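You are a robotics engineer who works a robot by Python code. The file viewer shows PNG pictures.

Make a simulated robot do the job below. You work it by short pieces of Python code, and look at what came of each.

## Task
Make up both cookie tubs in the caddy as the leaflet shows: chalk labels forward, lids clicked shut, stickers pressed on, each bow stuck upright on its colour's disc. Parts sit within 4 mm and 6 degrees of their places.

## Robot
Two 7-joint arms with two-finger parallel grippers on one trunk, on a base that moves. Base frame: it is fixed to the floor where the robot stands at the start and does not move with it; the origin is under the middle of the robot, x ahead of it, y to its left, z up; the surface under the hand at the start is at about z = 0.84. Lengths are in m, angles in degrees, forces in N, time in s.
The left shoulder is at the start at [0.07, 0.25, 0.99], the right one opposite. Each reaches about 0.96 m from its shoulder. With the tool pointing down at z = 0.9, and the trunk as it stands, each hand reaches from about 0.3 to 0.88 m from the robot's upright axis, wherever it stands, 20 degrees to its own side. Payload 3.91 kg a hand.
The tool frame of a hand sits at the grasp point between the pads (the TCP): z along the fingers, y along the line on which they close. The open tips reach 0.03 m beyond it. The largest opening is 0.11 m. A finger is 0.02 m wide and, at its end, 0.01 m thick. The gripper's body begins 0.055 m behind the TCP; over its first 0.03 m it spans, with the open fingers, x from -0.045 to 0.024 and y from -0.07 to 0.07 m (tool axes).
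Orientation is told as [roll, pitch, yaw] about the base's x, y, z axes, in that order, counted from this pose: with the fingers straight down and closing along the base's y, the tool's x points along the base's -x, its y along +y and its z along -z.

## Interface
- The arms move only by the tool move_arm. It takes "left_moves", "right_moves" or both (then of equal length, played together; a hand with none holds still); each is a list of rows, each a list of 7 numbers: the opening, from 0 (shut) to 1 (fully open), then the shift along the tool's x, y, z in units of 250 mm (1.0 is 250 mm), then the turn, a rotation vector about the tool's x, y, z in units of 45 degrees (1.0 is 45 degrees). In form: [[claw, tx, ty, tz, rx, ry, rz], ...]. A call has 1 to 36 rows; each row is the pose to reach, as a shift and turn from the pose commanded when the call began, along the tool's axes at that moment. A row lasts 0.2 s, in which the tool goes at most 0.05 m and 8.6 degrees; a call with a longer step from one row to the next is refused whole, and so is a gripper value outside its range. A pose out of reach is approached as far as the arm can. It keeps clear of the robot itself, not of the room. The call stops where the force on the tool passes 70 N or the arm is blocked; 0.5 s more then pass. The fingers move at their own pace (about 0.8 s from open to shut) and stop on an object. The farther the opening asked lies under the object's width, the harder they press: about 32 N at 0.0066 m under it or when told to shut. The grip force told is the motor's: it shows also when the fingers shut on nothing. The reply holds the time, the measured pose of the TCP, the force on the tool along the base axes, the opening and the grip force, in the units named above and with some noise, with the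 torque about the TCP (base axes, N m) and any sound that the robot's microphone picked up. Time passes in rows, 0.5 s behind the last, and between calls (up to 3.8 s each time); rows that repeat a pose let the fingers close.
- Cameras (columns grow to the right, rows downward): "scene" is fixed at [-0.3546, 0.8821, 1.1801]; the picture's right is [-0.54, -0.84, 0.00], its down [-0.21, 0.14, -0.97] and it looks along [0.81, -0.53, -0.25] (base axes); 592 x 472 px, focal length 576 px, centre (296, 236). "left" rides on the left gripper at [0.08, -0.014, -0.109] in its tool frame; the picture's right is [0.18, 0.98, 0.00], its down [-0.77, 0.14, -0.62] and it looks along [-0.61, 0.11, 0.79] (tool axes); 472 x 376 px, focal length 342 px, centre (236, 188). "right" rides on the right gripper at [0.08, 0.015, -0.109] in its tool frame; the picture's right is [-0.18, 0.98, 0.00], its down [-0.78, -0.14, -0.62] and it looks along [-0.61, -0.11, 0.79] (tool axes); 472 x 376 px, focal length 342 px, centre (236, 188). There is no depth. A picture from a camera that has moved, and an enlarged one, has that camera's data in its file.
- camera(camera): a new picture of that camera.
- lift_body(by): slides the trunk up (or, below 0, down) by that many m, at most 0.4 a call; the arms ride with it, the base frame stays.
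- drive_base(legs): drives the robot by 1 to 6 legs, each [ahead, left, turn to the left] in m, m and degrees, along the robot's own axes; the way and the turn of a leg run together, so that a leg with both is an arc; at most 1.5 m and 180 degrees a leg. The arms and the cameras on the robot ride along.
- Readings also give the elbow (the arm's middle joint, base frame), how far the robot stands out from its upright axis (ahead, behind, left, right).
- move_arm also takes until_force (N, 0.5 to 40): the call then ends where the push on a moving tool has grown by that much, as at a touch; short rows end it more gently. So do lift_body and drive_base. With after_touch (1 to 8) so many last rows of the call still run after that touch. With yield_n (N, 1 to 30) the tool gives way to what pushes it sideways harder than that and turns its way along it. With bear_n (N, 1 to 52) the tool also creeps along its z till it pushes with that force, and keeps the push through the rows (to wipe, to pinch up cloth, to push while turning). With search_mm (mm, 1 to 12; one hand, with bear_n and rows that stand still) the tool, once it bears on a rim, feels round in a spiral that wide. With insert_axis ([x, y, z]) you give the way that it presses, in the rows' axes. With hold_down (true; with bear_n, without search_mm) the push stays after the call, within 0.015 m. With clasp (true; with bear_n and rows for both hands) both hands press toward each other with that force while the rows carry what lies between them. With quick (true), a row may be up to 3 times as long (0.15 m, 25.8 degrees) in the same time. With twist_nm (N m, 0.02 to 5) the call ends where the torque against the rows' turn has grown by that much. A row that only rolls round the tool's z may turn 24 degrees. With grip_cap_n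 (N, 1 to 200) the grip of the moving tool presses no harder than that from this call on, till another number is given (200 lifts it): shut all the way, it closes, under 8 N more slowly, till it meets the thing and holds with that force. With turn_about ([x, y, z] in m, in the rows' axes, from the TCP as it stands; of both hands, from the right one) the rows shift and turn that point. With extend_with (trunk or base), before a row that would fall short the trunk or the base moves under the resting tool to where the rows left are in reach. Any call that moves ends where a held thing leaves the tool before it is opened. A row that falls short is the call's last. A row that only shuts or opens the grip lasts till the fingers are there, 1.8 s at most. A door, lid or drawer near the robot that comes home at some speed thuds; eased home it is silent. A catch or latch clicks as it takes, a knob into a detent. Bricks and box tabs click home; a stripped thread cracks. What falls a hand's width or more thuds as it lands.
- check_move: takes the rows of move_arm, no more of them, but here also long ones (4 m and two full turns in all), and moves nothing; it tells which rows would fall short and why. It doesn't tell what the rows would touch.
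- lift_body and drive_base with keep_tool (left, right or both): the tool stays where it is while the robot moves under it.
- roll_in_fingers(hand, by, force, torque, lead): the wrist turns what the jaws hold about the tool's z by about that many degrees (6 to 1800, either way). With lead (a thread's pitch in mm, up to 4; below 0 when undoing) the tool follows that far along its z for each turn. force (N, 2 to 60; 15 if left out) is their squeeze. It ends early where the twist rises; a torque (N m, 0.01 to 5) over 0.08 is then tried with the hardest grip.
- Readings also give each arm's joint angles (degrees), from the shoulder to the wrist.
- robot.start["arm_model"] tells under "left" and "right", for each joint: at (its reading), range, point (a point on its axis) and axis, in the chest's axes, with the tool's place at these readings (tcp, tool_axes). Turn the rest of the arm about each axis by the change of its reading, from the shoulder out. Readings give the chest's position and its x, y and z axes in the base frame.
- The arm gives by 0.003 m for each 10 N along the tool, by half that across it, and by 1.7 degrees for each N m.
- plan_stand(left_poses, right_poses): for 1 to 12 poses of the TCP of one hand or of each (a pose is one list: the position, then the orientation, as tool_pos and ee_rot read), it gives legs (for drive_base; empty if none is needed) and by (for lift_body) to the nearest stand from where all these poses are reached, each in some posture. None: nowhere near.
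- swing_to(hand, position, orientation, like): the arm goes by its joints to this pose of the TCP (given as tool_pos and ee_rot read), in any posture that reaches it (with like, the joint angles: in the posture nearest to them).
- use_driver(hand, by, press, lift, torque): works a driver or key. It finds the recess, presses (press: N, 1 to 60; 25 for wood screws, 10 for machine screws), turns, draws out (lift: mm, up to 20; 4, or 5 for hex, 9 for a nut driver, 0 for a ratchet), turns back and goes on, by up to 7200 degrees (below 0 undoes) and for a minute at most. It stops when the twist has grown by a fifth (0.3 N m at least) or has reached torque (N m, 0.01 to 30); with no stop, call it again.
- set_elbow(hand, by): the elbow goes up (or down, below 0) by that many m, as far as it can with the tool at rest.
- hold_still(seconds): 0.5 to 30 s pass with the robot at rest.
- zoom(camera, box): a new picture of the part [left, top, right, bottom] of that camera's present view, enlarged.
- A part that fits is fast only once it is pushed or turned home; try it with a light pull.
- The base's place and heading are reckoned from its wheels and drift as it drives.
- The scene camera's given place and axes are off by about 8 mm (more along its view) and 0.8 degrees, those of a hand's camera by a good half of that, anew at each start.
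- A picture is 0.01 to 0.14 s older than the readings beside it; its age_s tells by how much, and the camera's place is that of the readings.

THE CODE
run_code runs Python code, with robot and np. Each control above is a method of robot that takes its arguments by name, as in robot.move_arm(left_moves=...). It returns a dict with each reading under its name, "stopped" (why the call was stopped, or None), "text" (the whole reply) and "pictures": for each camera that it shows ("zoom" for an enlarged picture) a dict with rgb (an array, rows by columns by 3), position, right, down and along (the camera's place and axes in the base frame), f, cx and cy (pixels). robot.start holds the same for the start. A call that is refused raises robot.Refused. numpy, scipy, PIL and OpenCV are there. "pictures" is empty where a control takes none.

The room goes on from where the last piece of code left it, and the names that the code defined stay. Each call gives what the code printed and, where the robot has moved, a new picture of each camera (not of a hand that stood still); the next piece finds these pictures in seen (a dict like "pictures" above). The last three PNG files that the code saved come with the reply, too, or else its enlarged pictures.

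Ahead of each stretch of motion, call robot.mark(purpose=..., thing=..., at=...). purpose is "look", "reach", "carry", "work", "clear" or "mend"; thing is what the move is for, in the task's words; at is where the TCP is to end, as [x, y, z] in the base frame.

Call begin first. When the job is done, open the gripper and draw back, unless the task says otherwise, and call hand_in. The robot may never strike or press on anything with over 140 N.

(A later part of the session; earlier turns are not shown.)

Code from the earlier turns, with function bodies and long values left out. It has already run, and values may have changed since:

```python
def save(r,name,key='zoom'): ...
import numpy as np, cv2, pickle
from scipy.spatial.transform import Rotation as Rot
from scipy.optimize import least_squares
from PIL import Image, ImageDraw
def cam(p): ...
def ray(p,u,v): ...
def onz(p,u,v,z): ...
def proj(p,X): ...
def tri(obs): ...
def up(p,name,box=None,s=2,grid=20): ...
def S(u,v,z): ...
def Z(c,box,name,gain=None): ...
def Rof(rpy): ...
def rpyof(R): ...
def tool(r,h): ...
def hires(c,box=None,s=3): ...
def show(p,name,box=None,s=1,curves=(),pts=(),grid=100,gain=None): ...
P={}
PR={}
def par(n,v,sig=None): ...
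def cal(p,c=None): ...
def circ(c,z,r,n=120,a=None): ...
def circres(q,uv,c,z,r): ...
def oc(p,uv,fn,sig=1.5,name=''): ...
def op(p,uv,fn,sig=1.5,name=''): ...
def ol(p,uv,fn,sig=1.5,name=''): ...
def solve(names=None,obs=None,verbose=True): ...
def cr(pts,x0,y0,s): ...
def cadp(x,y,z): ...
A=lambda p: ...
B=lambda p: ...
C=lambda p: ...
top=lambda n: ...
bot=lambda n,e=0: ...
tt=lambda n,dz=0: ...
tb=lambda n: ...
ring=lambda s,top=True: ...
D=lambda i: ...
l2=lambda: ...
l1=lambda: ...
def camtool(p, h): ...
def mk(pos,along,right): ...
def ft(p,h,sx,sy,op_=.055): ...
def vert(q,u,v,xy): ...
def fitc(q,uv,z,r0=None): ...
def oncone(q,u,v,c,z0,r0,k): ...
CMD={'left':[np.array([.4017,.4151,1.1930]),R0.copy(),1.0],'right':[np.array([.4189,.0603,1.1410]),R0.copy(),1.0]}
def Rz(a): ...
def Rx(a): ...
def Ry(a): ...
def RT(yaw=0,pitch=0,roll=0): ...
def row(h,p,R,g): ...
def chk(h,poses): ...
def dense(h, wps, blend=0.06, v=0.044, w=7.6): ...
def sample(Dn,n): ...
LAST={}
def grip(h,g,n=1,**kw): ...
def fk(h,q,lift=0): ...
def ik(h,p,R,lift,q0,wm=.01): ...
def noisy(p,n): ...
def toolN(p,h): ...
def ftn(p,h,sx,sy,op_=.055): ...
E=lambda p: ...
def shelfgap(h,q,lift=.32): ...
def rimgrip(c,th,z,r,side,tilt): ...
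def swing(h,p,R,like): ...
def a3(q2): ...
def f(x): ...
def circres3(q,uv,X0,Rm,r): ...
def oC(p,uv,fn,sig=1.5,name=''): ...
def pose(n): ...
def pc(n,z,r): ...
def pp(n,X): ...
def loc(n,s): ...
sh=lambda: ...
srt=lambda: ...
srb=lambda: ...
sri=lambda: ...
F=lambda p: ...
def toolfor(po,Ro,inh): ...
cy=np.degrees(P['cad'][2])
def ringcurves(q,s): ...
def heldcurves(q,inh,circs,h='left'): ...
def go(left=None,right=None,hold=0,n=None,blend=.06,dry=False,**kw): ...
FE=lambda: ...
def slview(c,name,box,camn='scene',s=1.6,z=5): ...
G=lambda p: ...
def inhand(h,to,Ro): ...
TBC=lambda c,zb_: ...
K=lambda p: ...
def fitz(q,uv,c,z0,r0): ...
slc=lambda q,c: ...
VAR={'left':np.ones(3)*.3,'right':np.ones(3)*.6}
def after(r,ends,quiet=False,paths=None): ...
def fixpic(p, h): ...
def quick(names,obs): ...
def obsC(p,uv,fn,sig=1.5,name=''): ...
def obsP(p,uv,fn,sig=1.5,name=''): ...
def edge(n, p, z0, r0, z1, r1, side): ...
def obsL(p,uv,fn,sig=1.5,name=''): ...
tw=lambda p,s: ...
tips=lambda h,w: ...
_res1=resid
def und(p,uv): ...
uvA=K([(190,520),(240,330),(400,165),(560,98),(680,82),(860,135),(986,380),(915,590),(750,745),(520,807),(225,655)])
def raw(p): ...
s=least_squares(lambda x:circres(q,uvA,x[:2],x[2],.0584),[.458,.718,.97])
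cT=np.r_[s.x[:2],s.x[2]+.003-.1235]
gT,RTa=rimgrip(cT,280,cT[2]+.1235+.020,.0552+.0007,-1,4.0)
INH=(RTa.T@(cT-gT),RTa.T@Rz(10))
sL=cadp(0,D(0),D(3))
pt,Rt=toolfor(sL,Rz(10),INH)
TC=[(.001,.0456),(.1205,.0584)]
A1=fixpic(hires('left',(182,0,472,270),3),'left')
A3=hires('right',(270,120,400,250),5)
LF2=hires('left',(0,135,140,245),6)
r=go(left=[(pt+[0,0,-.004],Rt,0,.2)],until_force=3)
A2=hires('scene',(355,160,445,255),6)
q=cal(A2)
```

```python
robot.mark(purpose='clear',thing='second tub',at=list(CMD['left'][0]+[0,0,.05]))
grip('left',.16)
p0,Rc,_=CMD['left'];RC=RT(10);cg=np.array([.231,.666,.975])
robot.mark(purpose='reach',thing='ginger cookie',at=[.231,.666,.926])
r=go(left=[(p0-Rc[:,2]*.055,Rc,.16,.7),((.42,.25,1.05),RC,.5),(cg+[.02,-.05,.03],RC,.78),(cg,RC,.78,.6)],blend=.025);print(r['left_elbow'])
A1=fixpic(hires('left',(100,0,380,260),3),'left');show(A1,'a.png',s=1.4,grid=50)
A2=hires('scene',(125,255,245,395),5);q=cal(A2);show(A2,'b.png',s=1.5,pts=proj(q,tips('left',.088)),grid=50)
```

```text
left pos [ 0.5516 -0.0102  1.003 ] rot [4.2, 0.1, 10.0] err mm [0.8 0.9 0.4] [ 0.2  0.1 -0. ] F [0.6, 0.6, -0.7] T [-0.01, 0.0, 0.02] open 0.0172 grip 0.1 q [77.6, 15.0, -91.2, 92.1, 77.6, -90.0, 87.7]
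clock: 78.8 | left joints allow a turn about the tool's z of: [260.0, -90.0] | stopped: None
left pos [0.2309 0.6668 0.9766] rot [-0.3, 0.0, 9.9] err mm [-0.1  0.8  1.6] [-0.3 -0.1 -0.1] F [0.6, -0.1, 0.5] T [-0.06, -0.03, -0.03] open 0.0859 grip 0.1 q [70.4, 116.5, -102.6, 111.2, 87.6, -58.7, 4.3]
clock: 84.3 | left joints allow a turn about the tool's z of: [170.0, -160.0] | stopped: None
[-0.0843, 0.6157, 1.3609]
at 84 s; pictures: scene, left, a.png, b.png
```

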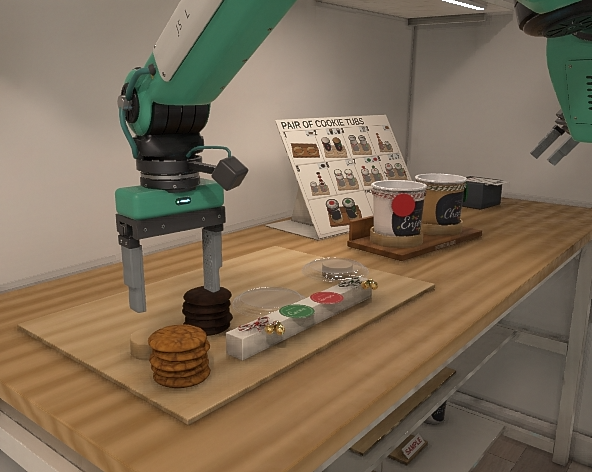

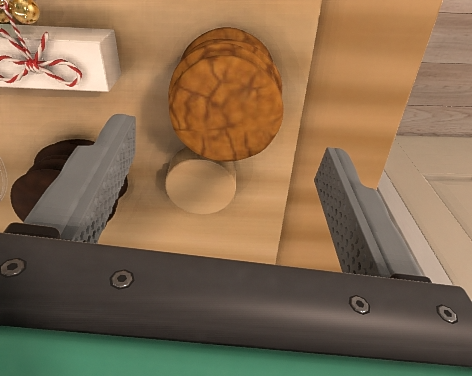

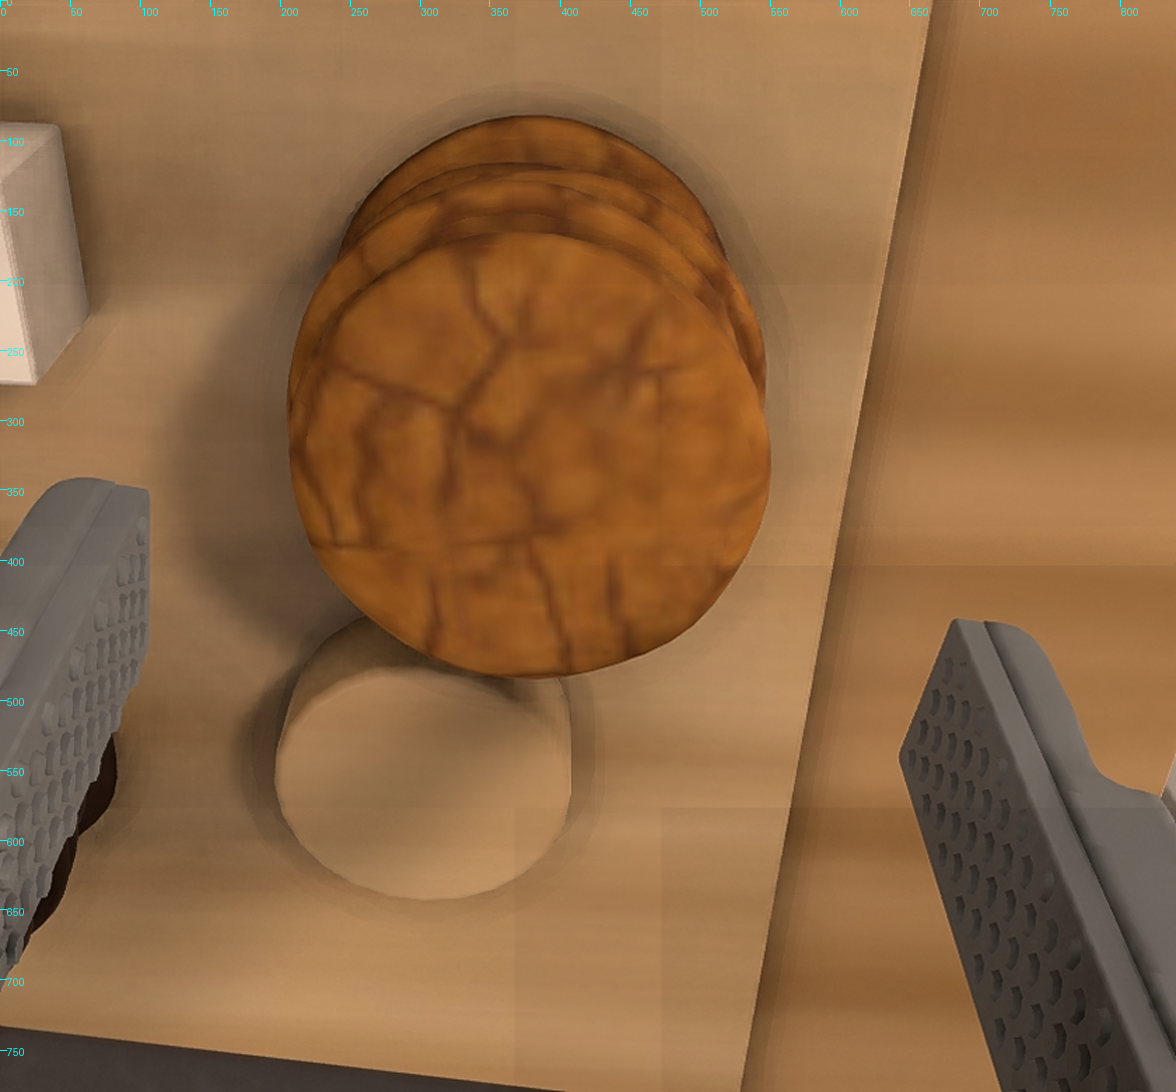

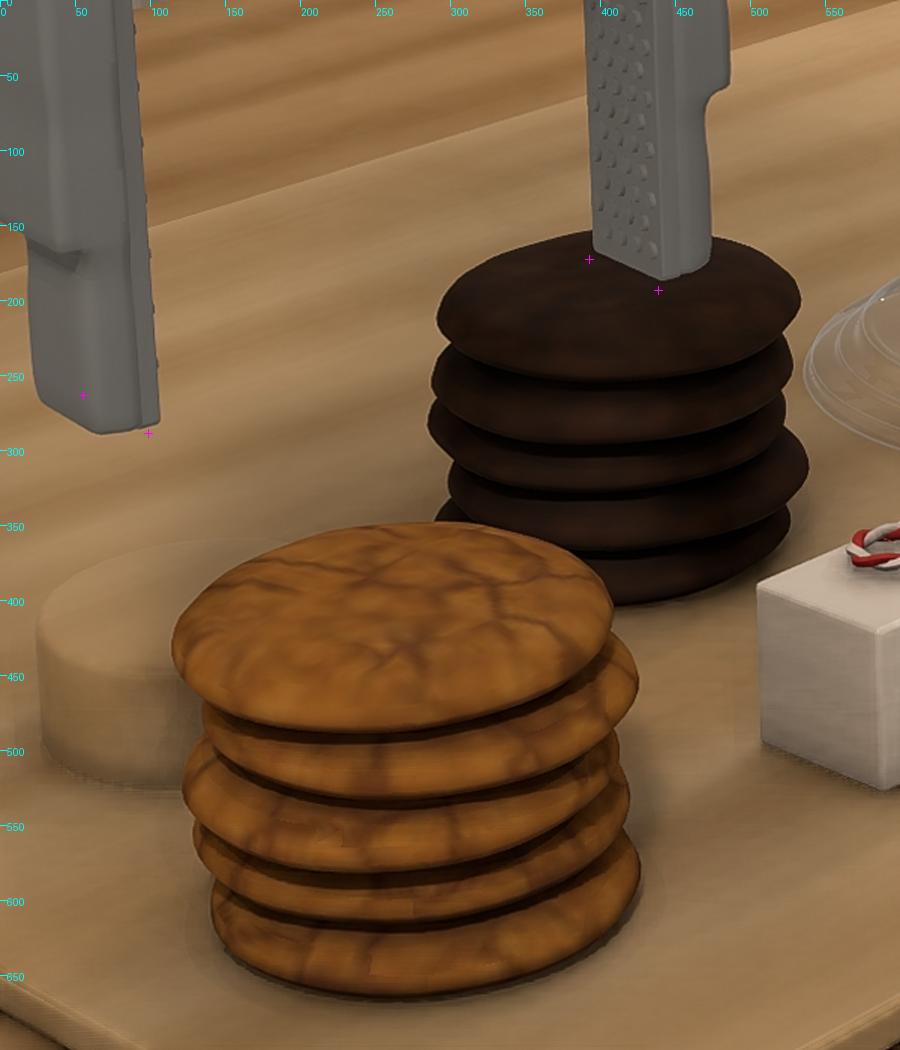

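```python
noisy(A1,'G1');PR['_G1'][1][:3]=.002
par('ck',[.231,.666,.9,.0335]);par('ck0',[.232,.661,.853])
ck=lambda:(P['ck'],P['ck'][2],P['ck'][3]);ck0=lambda:(P['ck0'],P['ck0'][2],P['ck'][3])
uvG=G([(530,231),(400,260),(320,340),(291,450),(320,560),(420,652),(540,679),(680,637),(750,550),(771,460),(735,340),(640,258)])
O=[('c',A1,uvG,ck,3,'g'),('c',A2,F([(171,645),(614,610),(370,728),(220,700),(560,683)]),ck,3,'gs'),('c',A1,G([(530,115),(400,165),(670,170)]),ck0,3,'g0'),('c',A2,F([(211,905),(641,870),(400,992)]),ck0,3,'g0s'),
obsP(A2,F([(161,422)]),ftn(A1,'left',1,1,.044),1.5,'f'),obsP(A2,F([(662,280)]),ftn(A1,'left',1,-1,.044),1.5,'f'),obsP(A2,F([(594,248)]),ftn(A1,'left',-1,-1,.044),1.5,'f')]
solve(['ck','ck0','_G1'],O);print(P['_G1'],toolN(A1,'left')[0]-CMD['left'][0],P['zb'])
q=cal(A2)
for u,v in [((171,645),(614,610)),((203,715),(639,680)),((182,790),(619,752)),((192,835),(630,797)),((211,905),(641,870))]:
    m=(np.array(u)+v)/3;print(vert(q,*m,[.2315,.6635]))
```

```text
ck [0.2396 0.663  0.8943 0.0338] +- [0.0019 0.0007 0.0011 0.0002]
ck0 [0.2362 0.6611 0.8512] +- [0.002  0.0009 0.0014]
big: [] rms 0.6222806194347581
[ 0.0018 -0.002   0.0009 -0.001   0.0001  0.0006] [ 0.0018 -0.002   0.0009] [0.849]
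[0.2324 0.6659 0.898 ]
[0.2311 0.6623 0.8858]
[0.2323 0.6657 0.8737]
[0.2319 0.6645 0.8659]
[0.2313 0.6629 0.8533]
at 84 s; pictures: none, as the robot has not moved
```

```python
gC=np.array([.2368,.665,.923])
go(left=[(gC,RC,.72,.6)]);grip('left',0,grip_cap_n=8)
A2=hires('scene',(125,285,245,395),5);q=cal(A2);show(A2,'b.png',s=1.7,grid=50)
```

```text
left pos [0.2367 0.6649 0.9225] rot [0.1, 0.0, 10.0] err mm [-0.1 -0.1 -0.5] [ 0.1  0.  -0. ] F [0.0, -0.3, -0.2] T [0.02, 0.02, 0.01] open 0.08 grip 0.1 q [71.0, 111.1, -110.6, 107.5, 84.6, -51.3, 7.0]
clock: 85.5 | left joints allow a turn about the tool's z of: [180.0, -160.0] | stopped: None
left pos [0.2373 0.6655 0.9236] rot [-0.1, 0.2, 9.9] err mm [0.5 0.5 0.7] [-0.1  0.2 -0.1] F [0.4, -0.1, 0.4] T [-0.01, -0.03, 0.06] open 0.0667 grip 5.8 q [70.9, 110.9, -110.4, 107.3, 84.8, -51.7, 6.8]
clock: 86.9 | left joints allow a turn about the tool's z of: [180.0, -160.0] | stopped: None
at 87 s; pictures: scene, left, b.png
```

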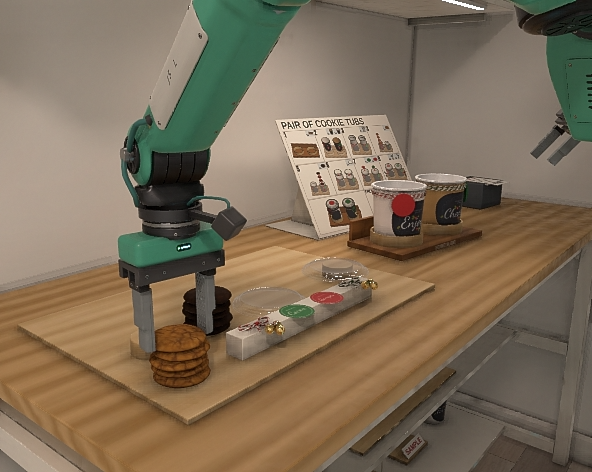

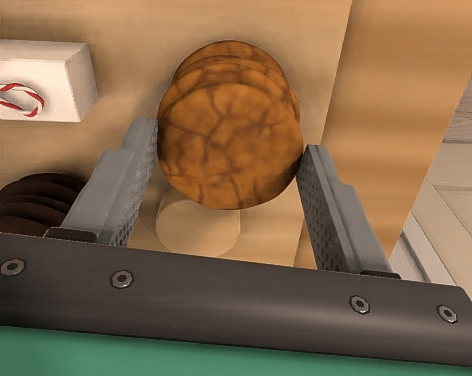

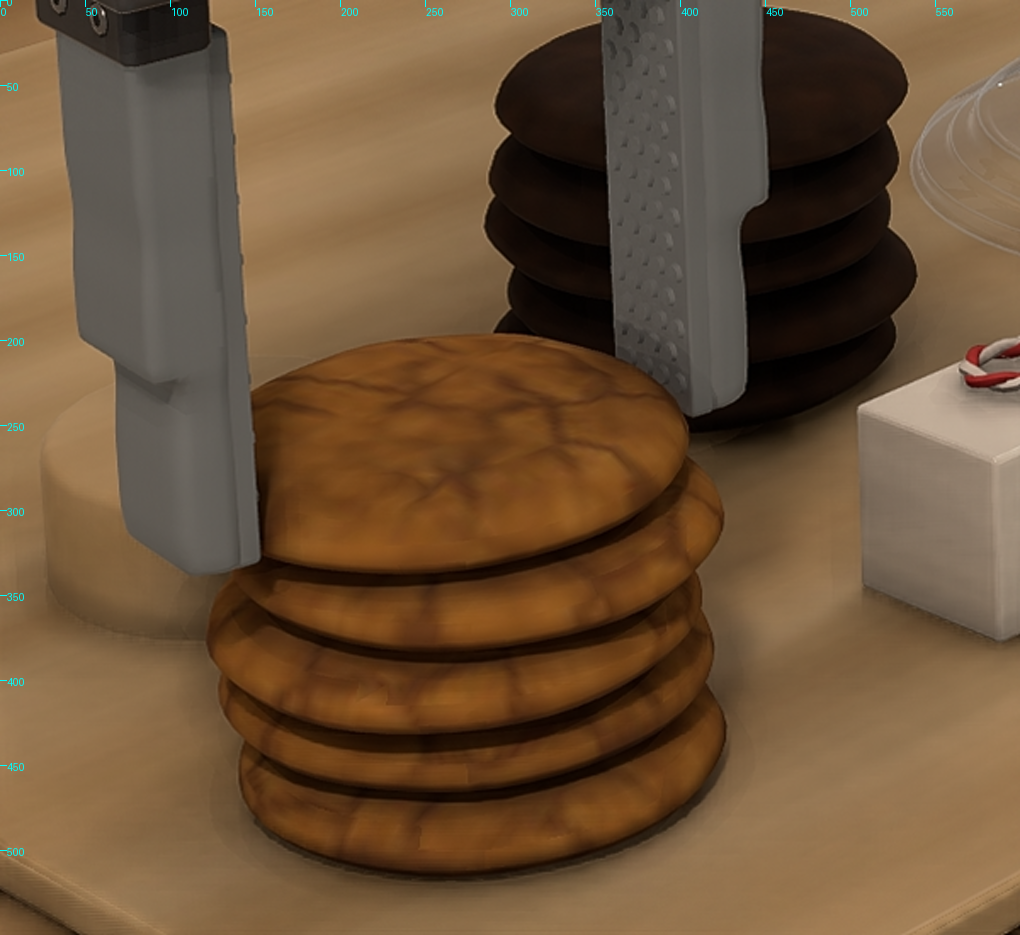

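```python
robot.mark(purpose='carry',thing='ginger cookie',at=[sL[0],sL[1],.955])
go(left=[(gC+[0,0,.025],RC,0,.5)])
A2=hires('scene',(125,270,245,380),5);q=cal(A2);show(A2,'b.png',s=1.7,grid=50)
A1=fixpic(hires('left',(130,60,340,230),4),'left');show(A1,'a.png',s=1.3,grid=50)
```

```text
left pos [0.2367 0.6653 0.9483] rot [-0.1, 0.2, 9.9] err mm [-0.1  0.3  0.3] [-0.1  0.2 -0.1] F [-0.1, 0.5, 1.0] T [0.02, -0.02, 0.02] open 0.0667 grip 6.3 q [70.7, 113.4, -106.6, 109.2, 85.9, -55.2, 5.9]
clock: 87.9 | left joints allow a turn about the tool's z of: [170.0, -160.0] | stopped: None
at 88 s; pictures: scene, left, b.png, a.png
```

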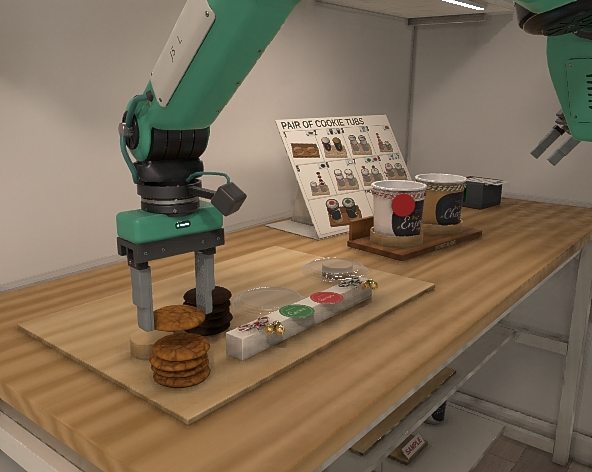

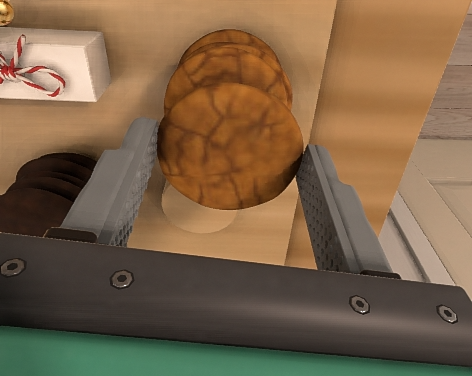

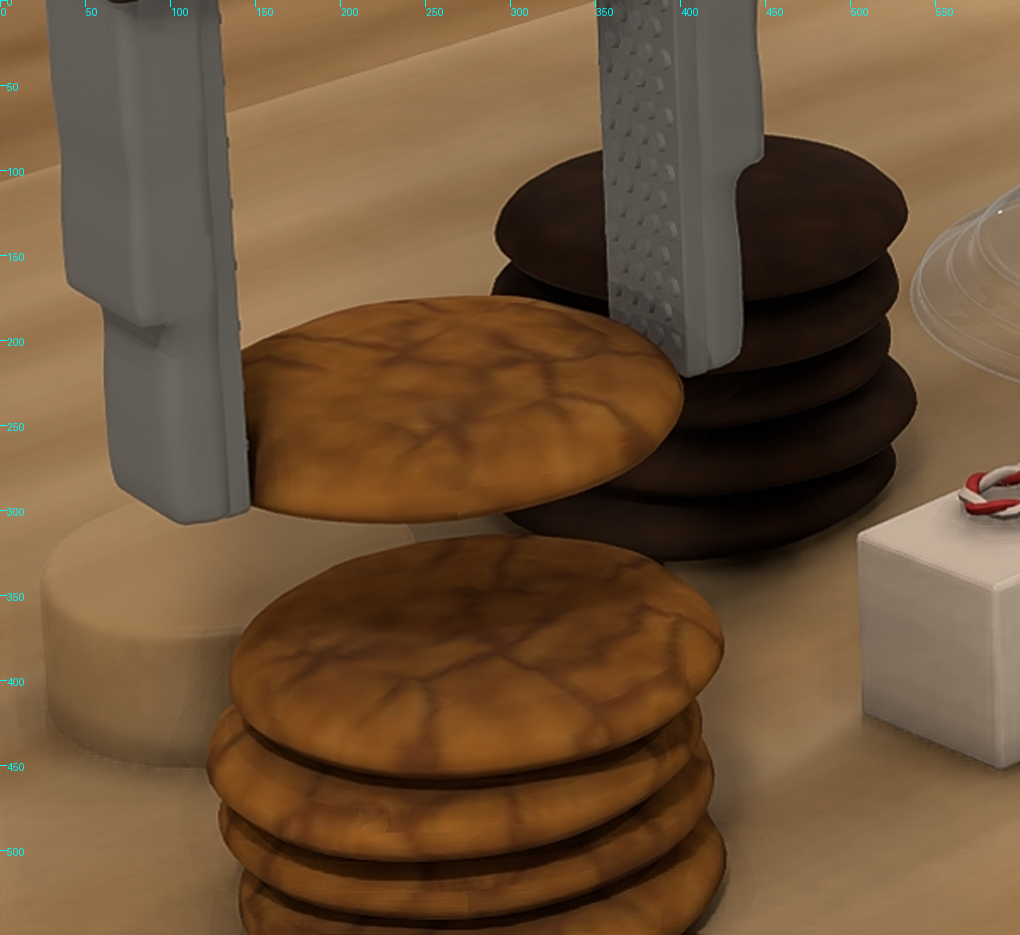

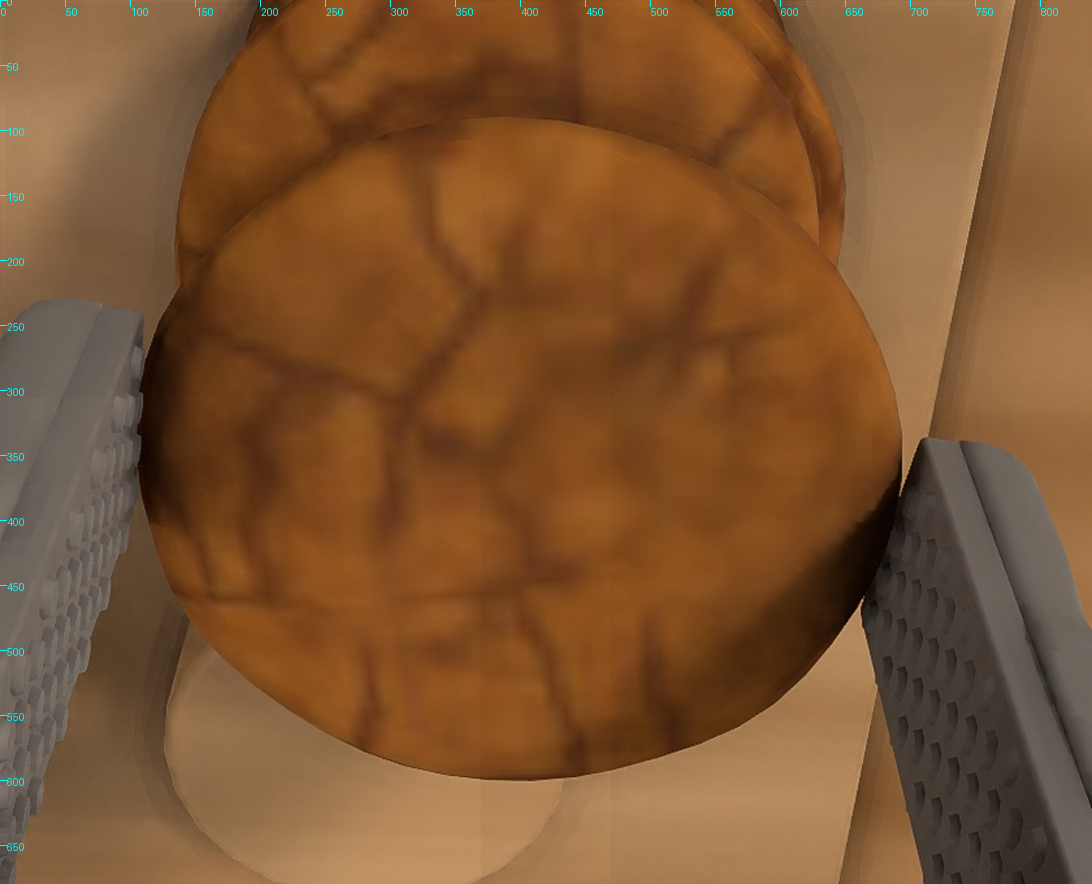

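```python
def intool(X,h='left'): return CMD[h][1].T@(np.array(X)-CMD[h][0])
def fit3(q,uv,r,x0):
    s=least_squares(lambda x:circres(q,np.array(uv,float),x[:2],x[2],r),x0);return s.x,np.round(np.abs(s.fun).max(),1)
q=cal(A1);uv=K([(500,117),(330,155),(190,275),(138,440),(200,630),(360,745),(520,780),(740,725),(850,615),(902,460),(850,280),(720,165)])
x,e=fit3(q,uv,.0338,CMD['left'][0]-[0,0,.028]);print(intool(x),e)
ci=intool(x)
hov=np.array([sL[0],sL[1],1.025])
r=go(left=[(gC+[.02,-.02,.06],RC,0,.7),((.40,.30,1.03),RC,0,.9),(hov+[-.02,.04,.01],RC,0,.9),(hov,RC,0,.5)],blend=.04);print(r['left_elbow'])
rimc=lambda q,c:[proj(q,circ(c,c[2]+.1205,.0584)),proj(q,circ(c,c[2]+.1235,.0522))]
A1=fixpic(hires('left',(80,0,380,240),3),'left');q=cal(A1);show(A1,'a.png',s=1.3,grid=50,curves=rimc(q,sL))
A2=hires('scene',(355,130,455,215),6);q=cal(A2);show(A2,'b.png',s=1.6,curves=rimc(q,sL),pts=proj(q,tips('left',.0687)),grid=50)
```

```text
[-0.0013 -0.0002  0.0288] 3.3
left pos [0.5408 0.0453 1.0241] rot [0.0, 0.2, 9.9] err mm [-0.3  1.3 -0.9] [-0.   0.2 -0.1] F [0.2, -0.2, -0.3] T [0.02, 0.01, 0.02] open 0.0667 grip 5.8 q [78.6, 25.1, -89.3, 101.6, 79.1, -87.9, 86.5]
clock: 93.0 | left joints allow a turn about the tool's z of: [260.0, -90.0] | stopped: None
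[0.4333, 0.4023, 1.2343]
at 93 s; pictures: scene, left, a.png, b.png
```

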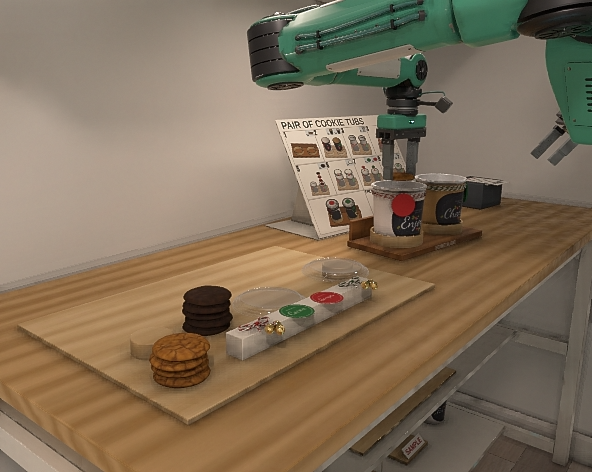

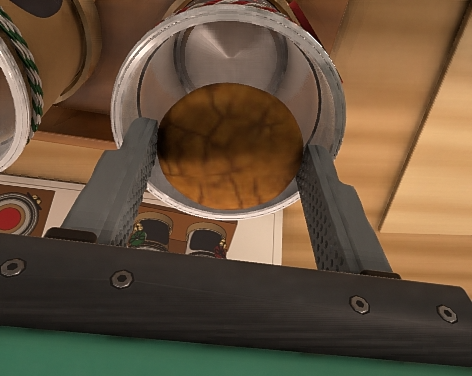

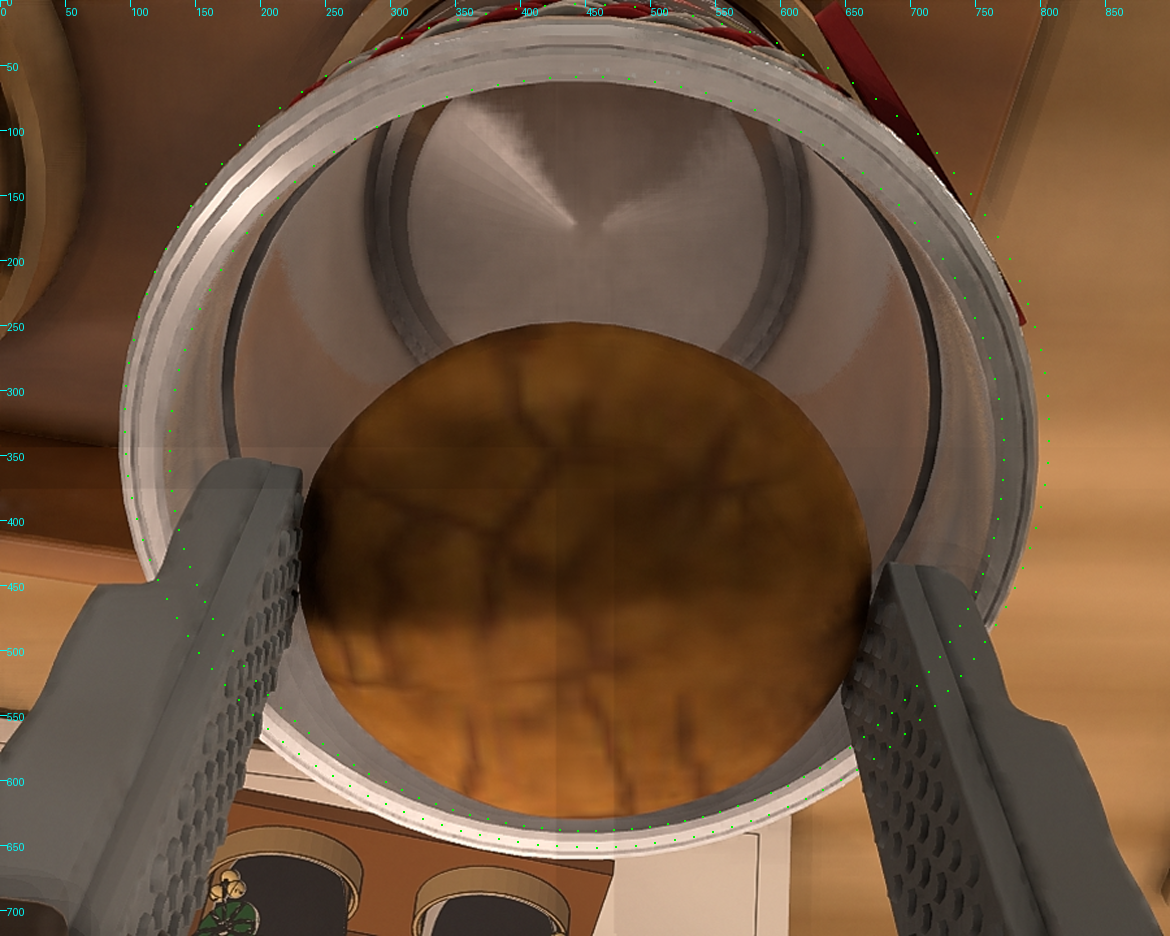

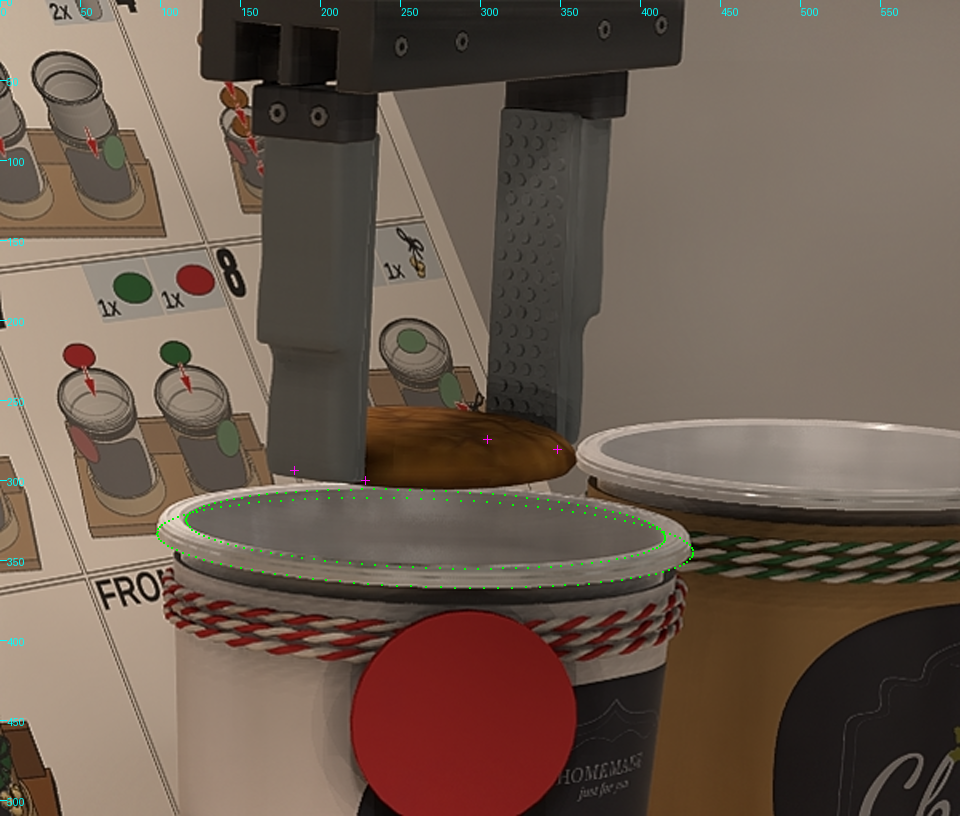

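```python
q=cal(A1)
ui=K([(580,81),(400,115),(163,420),(580,833),(800,778),(994,470),(800,140),(340,775)]);uo=K([(119,440),(1039,450),(580,858),(340,800),(820,803),(580,20),(190,215),(960,205)])
for dz in (.1235,.1245,.1255): print(dz,fitc(q,ui,sL[2]+dz),fitc(q,uo,sL[2]+dz-.002))
print(onz(q,*K([(587,228)])[0],sL[2]+.004), fitc(q,K([(408,220),(768,225),(450,105),(720,105),(445,350),(730,355)]),sL[2]+.004),sL)
```

```text
0.1235 (array([0.5422, 0.043 , 0.0525]), np.float64(5.330959261925629)) (array([0.5428, 0.0436, 0.0584]), np.float64(2.502305660125386))
0.1245 (array([0.5417, 0.0428, 0.0521]), np.float64(5.330959257475516)) (array([0.5423, 0.0435, 0.0581]), np.float64(2.5023056562581583))
0.1255 (array([0.5411, 0.0426, 0.0518]), np.float64(5.330959256014811)) (array([0.5418, 0.0433, 0.0577]), np.float64(2.5023056545597537))
[0.5409 0.0425 0.8601] (array([0.5447, 0.044 , 0.0365]), np.float64(2.483955806436329)) [0.5411 0.044  0.8561]
at 93 s; pictures: none, as the robot has not moved
```

```python
tL=np.array([.5422,.0432,.980])
dn=np.array([tL[0]-.001,tL[1]-.0002,.959])
go(left=[(dn+[0,0,.02],RC,0,.5),(dn,RC,0,.3)])
A0=fixpic(hires('left',(40,0,420,270),2),'left');show(A0,'b.png',s=1.5,grid=50)
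robot.mark(purpose='clear',thing='ginger cookie',at=list(dn))
r=grip('left',.0702/.11,n=2)
A1=fixpic(hires('left',(80,0,380,240),3),'left');q=cal(A1);show(A1,'a.png',s=1.3,grid=50,curves=[proj(q,circ(tL,.8625,.0338))])
```

```text
left pos [0.5418 0.0396 0.9734] rot [-2.5, -0.1, 9.8] err mm [ 0.6 -3.4 14.4] [-2.4 -0.5 -0.2] F [-3.5, -3.0, 26.4] T [-1.28, -0.26, -0.11] open 0.0668 grip 5.6 q [73.5, 24.8, -91.2, 99.0, 74.0, -81.9, 84.9]
clock: 94.5 | left joints allow a turn about the tool's z of: [260.0, -90.0] | stopped: None
left pos [0.5434 0.0391 0.9761] rot [-3.5, 0.1, 9.5] err mm [ 2.2 -3.9 17.1] [-3.5 -0.5 -0.5] F [0.2, 1.6, 2.3] T [-0.06, 0.02, 0.0] open 0.0688 grip 0.0 q [73.4, 25.3, -90.5, 99.6, 74.2, -81.5, 84.6]
clock: 96.3 | left hand out of reach, approached as far as the arm can: row 1 (row 1: the arm can't take that pose from this posture; short by 0.0 m and 4.0 degrees) | left joints allow a turn about the tool's z of: [260.0, -90.0] | stopped: None
at 96 s; pictures: scene, left, b.png, a.png
```

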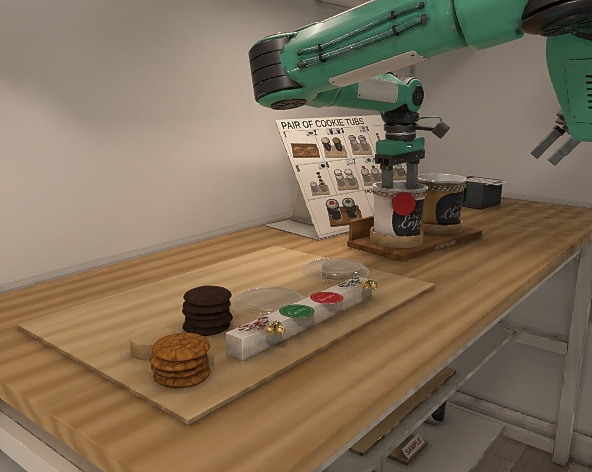

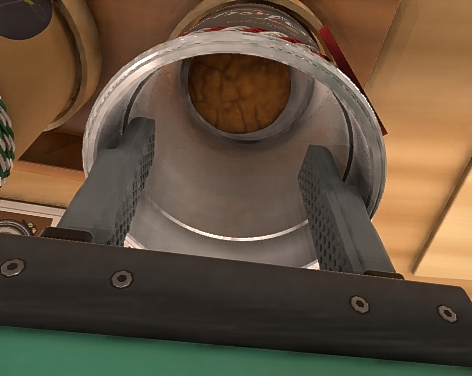

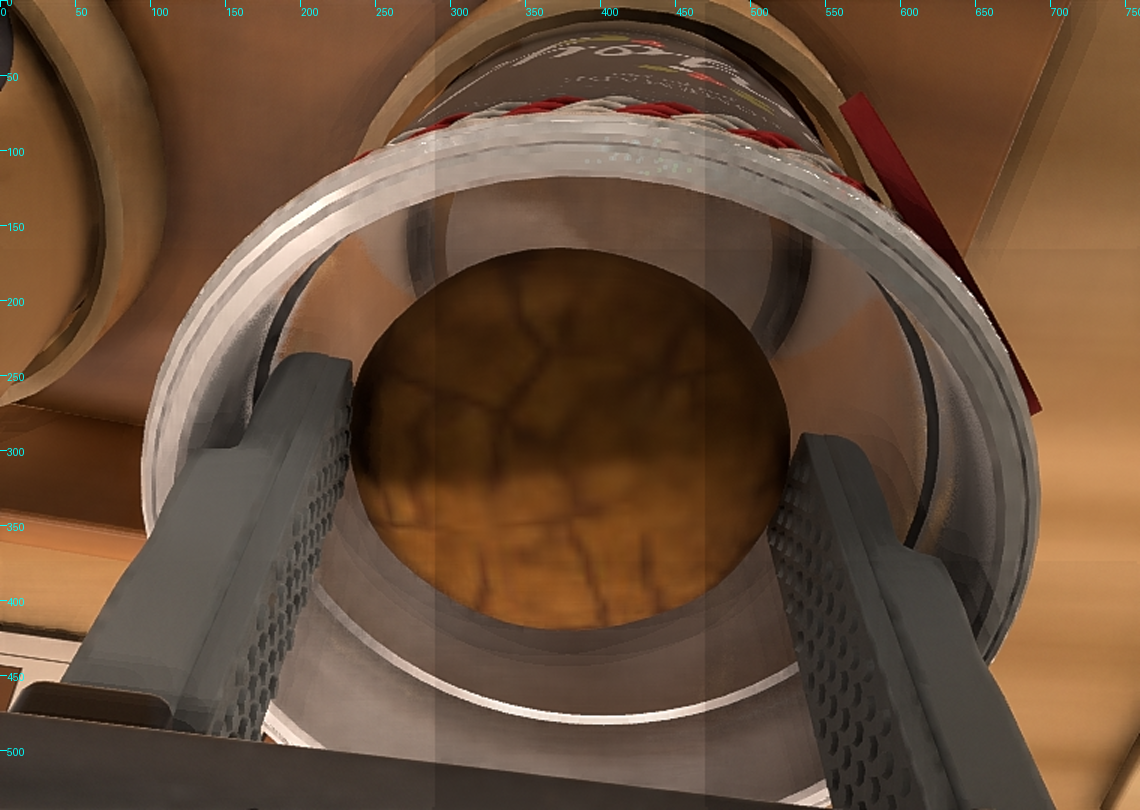

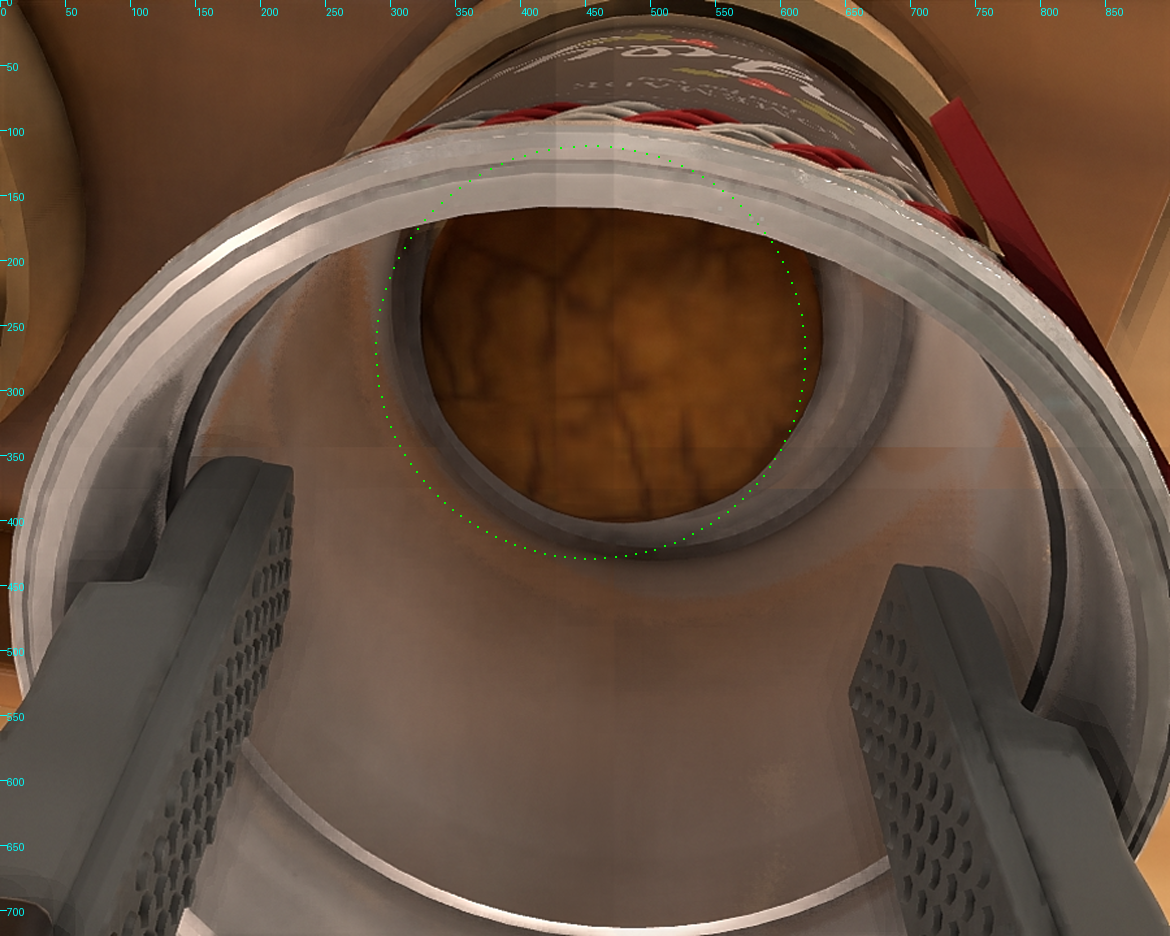

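```python
print(LAST['text'])
p,R=tool(LAST,'left');B1=hires('left',(160,20,330,160),6);t2,R2=camtool(B1,'left');print(p,t2,rpyof(R2))
CMD['left']=[(p+t2)/2,Rot.from_matrix([R,R2]).mean().as_matrix(),CMD['left'][2]];VAR['left']=np.ones(3)*.5
show(B1,'a.png',s=1.2,grid=50,gain=1.8)
A2=hires('scene',(355,130,475,255),5);q=cal(A2);show(A2,'b.png',s=1.6,curves=rimc(q,sL),pts=np.r_[proj(q,tips('left',.0707)),proj(q,sL+FE()@Rz(cy).T)],grid=50)
A3=hires('right',(270,100,400,240),5);q=cal(A3);show(A3,'c.png',s=1.5,curves=rimc(q,sL),grid=50)
```

```text
clock: 96.3
left_tool_pos: [0.5434, 0.0391, 0.9761]
left_ee_rot: [-3.5, 0.1, 9.5]
left_force: [0.2, 1.6, 2.3]
left_mean force: [-0.48, 0.91, 2.97]
left_torque: [-0.06, 0.02, 0.0]
left_opening: 0.0688
left_grasp_force: 0.0
left_joint angles: [73.4, 25.3, -90.5, 99.6, 74.2, -81.5, 84.6]
left_elbow: [0.4263, 0.4026, 1.2034]
left hand out of reach, approached as far as the arm can: row 1 (row 1: the arm can't take that pose from this posture; short by 0.0 m and 4.0 degrees)
right_tool_pos: [0.4088, -0.2822, 1.0516]
right_ee_rot: [0.1, -39.9, 52.1]
right_force: [1.0, 0.0, -0.2]
right_mean force: [0.46, -0.16, 0.21]
right_torque: [0.02, 0.05, 0.01]
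right_opening: 0.11
right_grasp_force: 0.1
right_joint angles: [74.4, 88.2, -97.7, 138.5, 71.1, -35.2, 0.9]
right_elbow: [0.1018, -0.6462, 1.2984]
left joints allow a turn about the tool's z of: [260.0, -90.0]
trunk travel left (down, up): [-0.746, 0.194]
robot x, y, heading: [0.0002, -0.0024, -0.1]
stands out: [0.59, 0.29, 0.466, 0.724]
chest position: [0.0041, -0.0018, 1.3119]
chest axes: [[1.0, 0.0, -0.0028], [0.0, 1.0, 0.0011], [0.0028, -0.0011, 1.0]]
[0.5434 0.0391 0.9761] [0.5422 0.0397 0.9757] [-3.4798  0.2012  9.5625]
at 96 s; pictures: a.png, b.png, c.png
```

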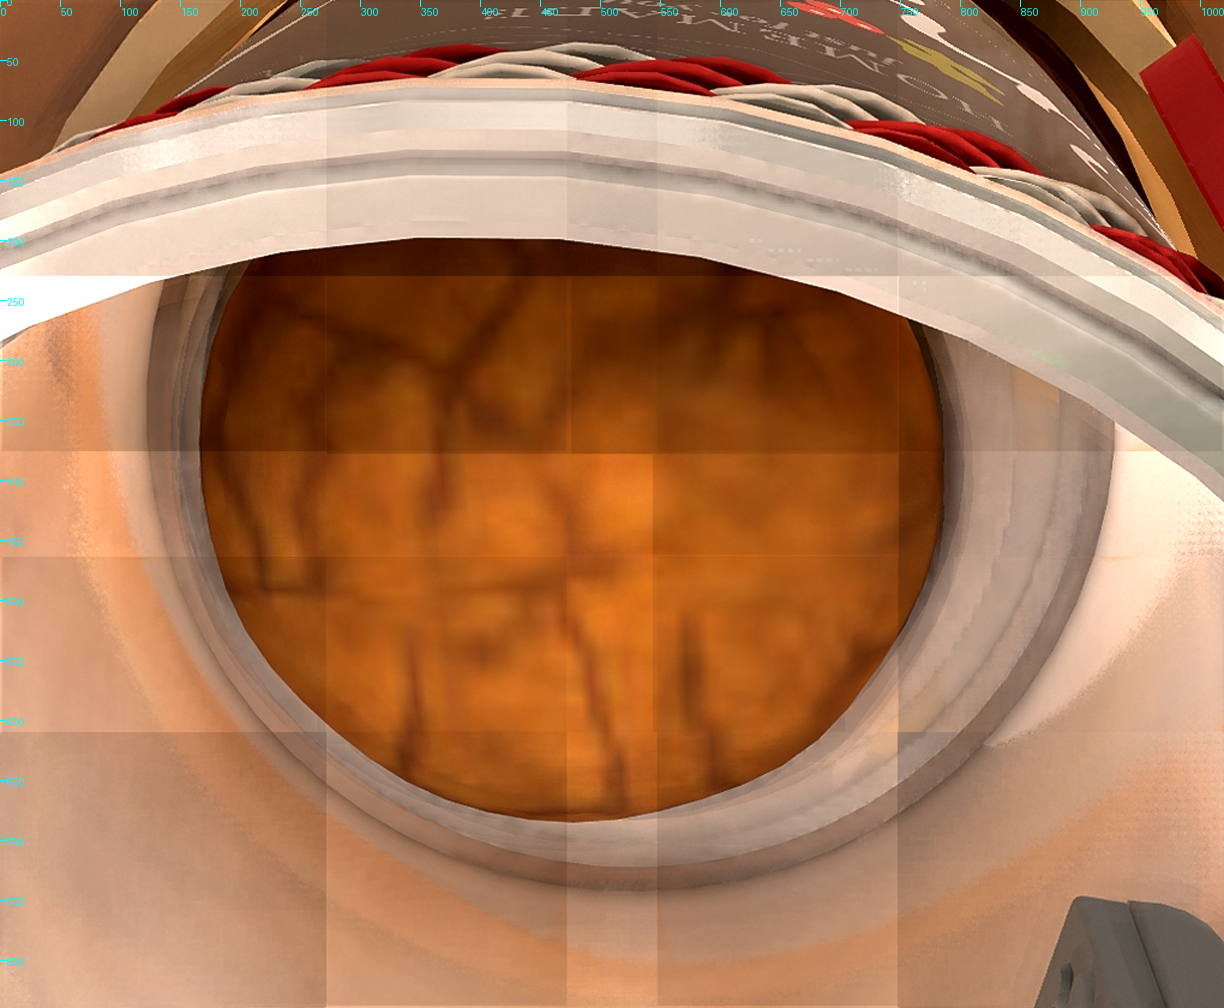

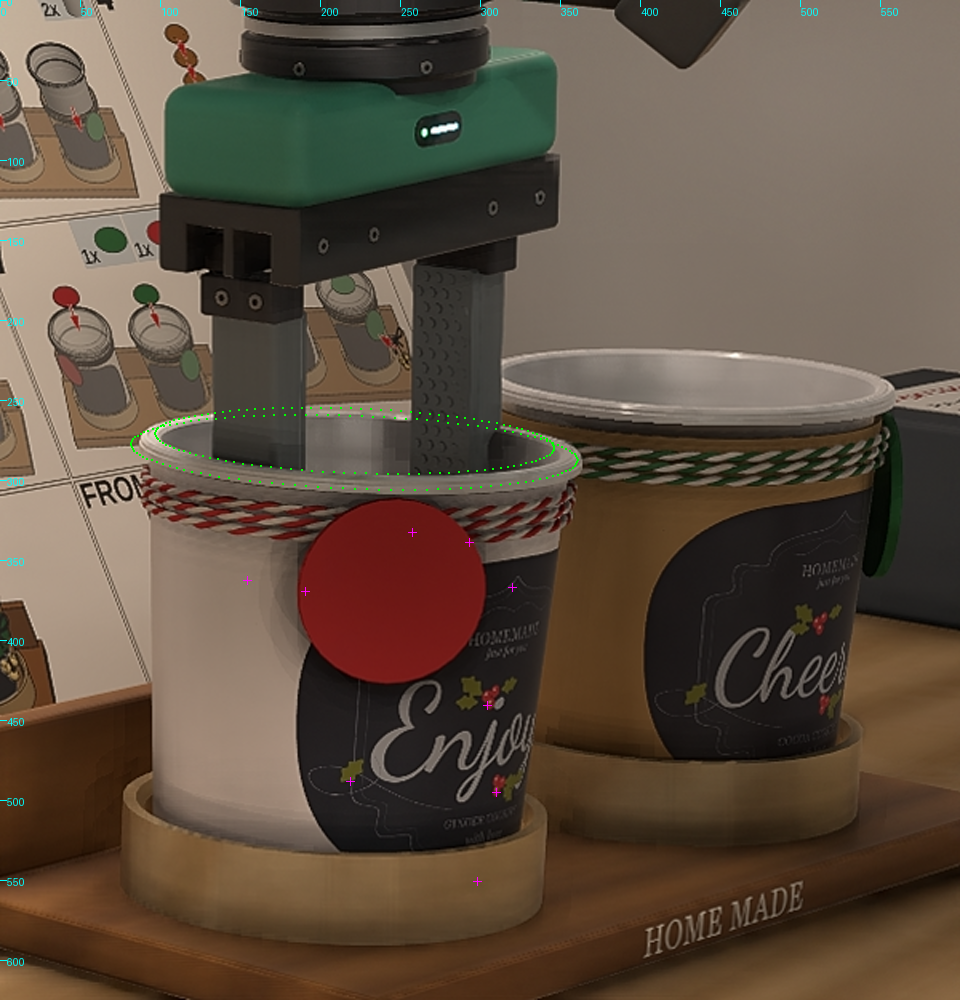

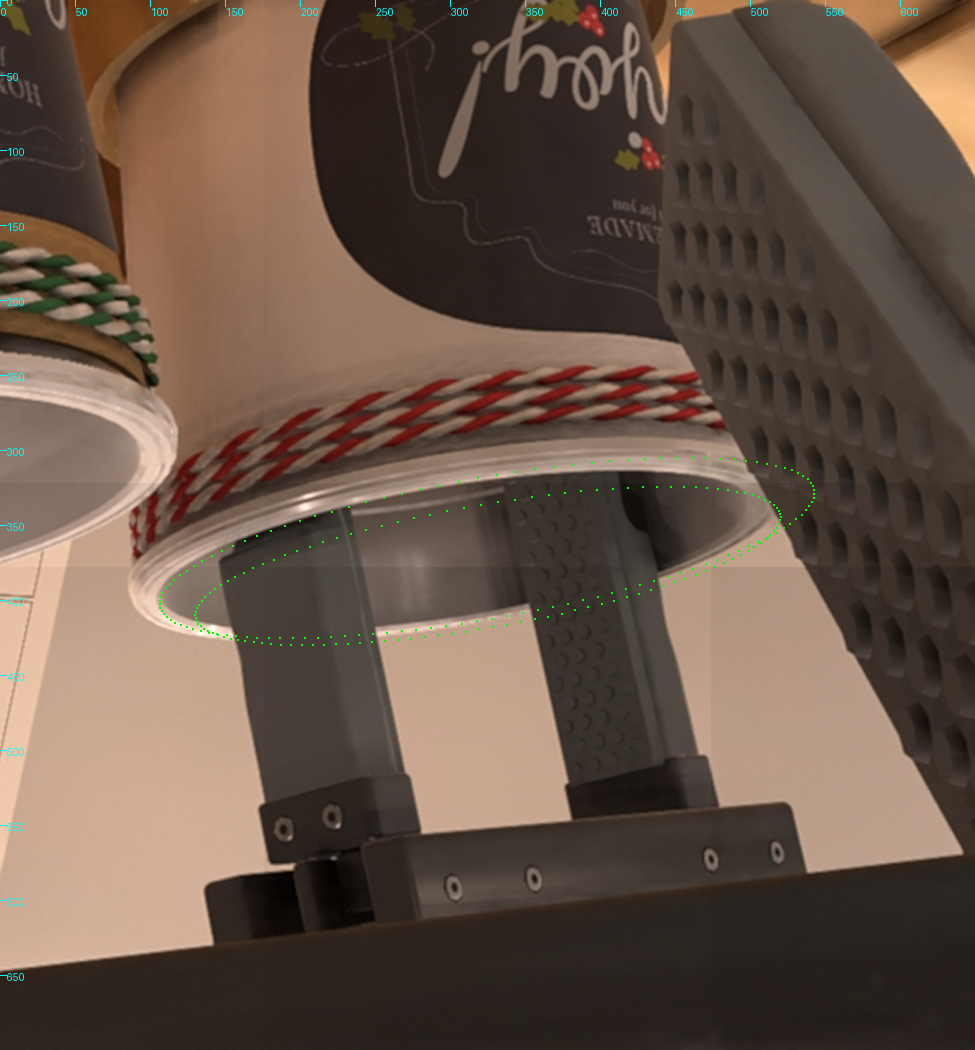

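```python
robot.mark(purpose='mend',thing='left tub',at=[.5415,.043,1.03])
grip('left',.54)
r=go(left=[(CMD['left'][0]+[0,.002,.02],RT(10,0,-2),.5,.4),((.5415,.043,1.03),RC,.3,.5)])
A1=fixpic(hires('left',(90,0,380,220),4),'left');q=cal(A1);show(A1,'a.png',s=1.1,grid=50,curves=rimc(q,sL)+[proj(q,circ(sL,.8625,.0338))])
A2=hires('scene',(355,160,475,255),5);q=cal(A2);show(A2,'b.png',s=1.6,curves=rimc(q,sL)+slc(q,sL),pts=proj(q,sL+FE()@Rz(cy).T),grid=50)
```

```text
left pos [0.5434 0.039  0.9761] rot [-3.8, 0.1, 9.7] err mm [ 0.6 -0.4  0.2] [-0.3 -0.1  0.2] F [0.3, 0.5, 4.0] T [-0.17, 0.0, 0.0] open 0.0598 grip 0.0 q [73.3, 25.5, -90.4, 99.7, 74.1, -81.2, 84.6]
clock: 97.1 | left joints allow a turn about the tool's z of: [260.0, -90.0] | stopped: None
left pos [0.5383 0.0479 1.0137] rot [0.0, -0.4, 10.1] err mm [ -3.2   4.9 -16.3] [ 0.1 -0.4  0.1] F [1.1, 1.0, -0.5] T [-0.01, 0.04, 0.01] open 0.0421 grip 0.1 q [76.6, 25.4, -89.2, 101.8, 76.6, -87.5, 86.6]
clock: 98.6 | left joints allow a turn about the tool's z of: [260.0, -100.0] | stopped: None
LARGE POSE ERROR
at 99 s; pictures: scene, left, a.png, b.png
```

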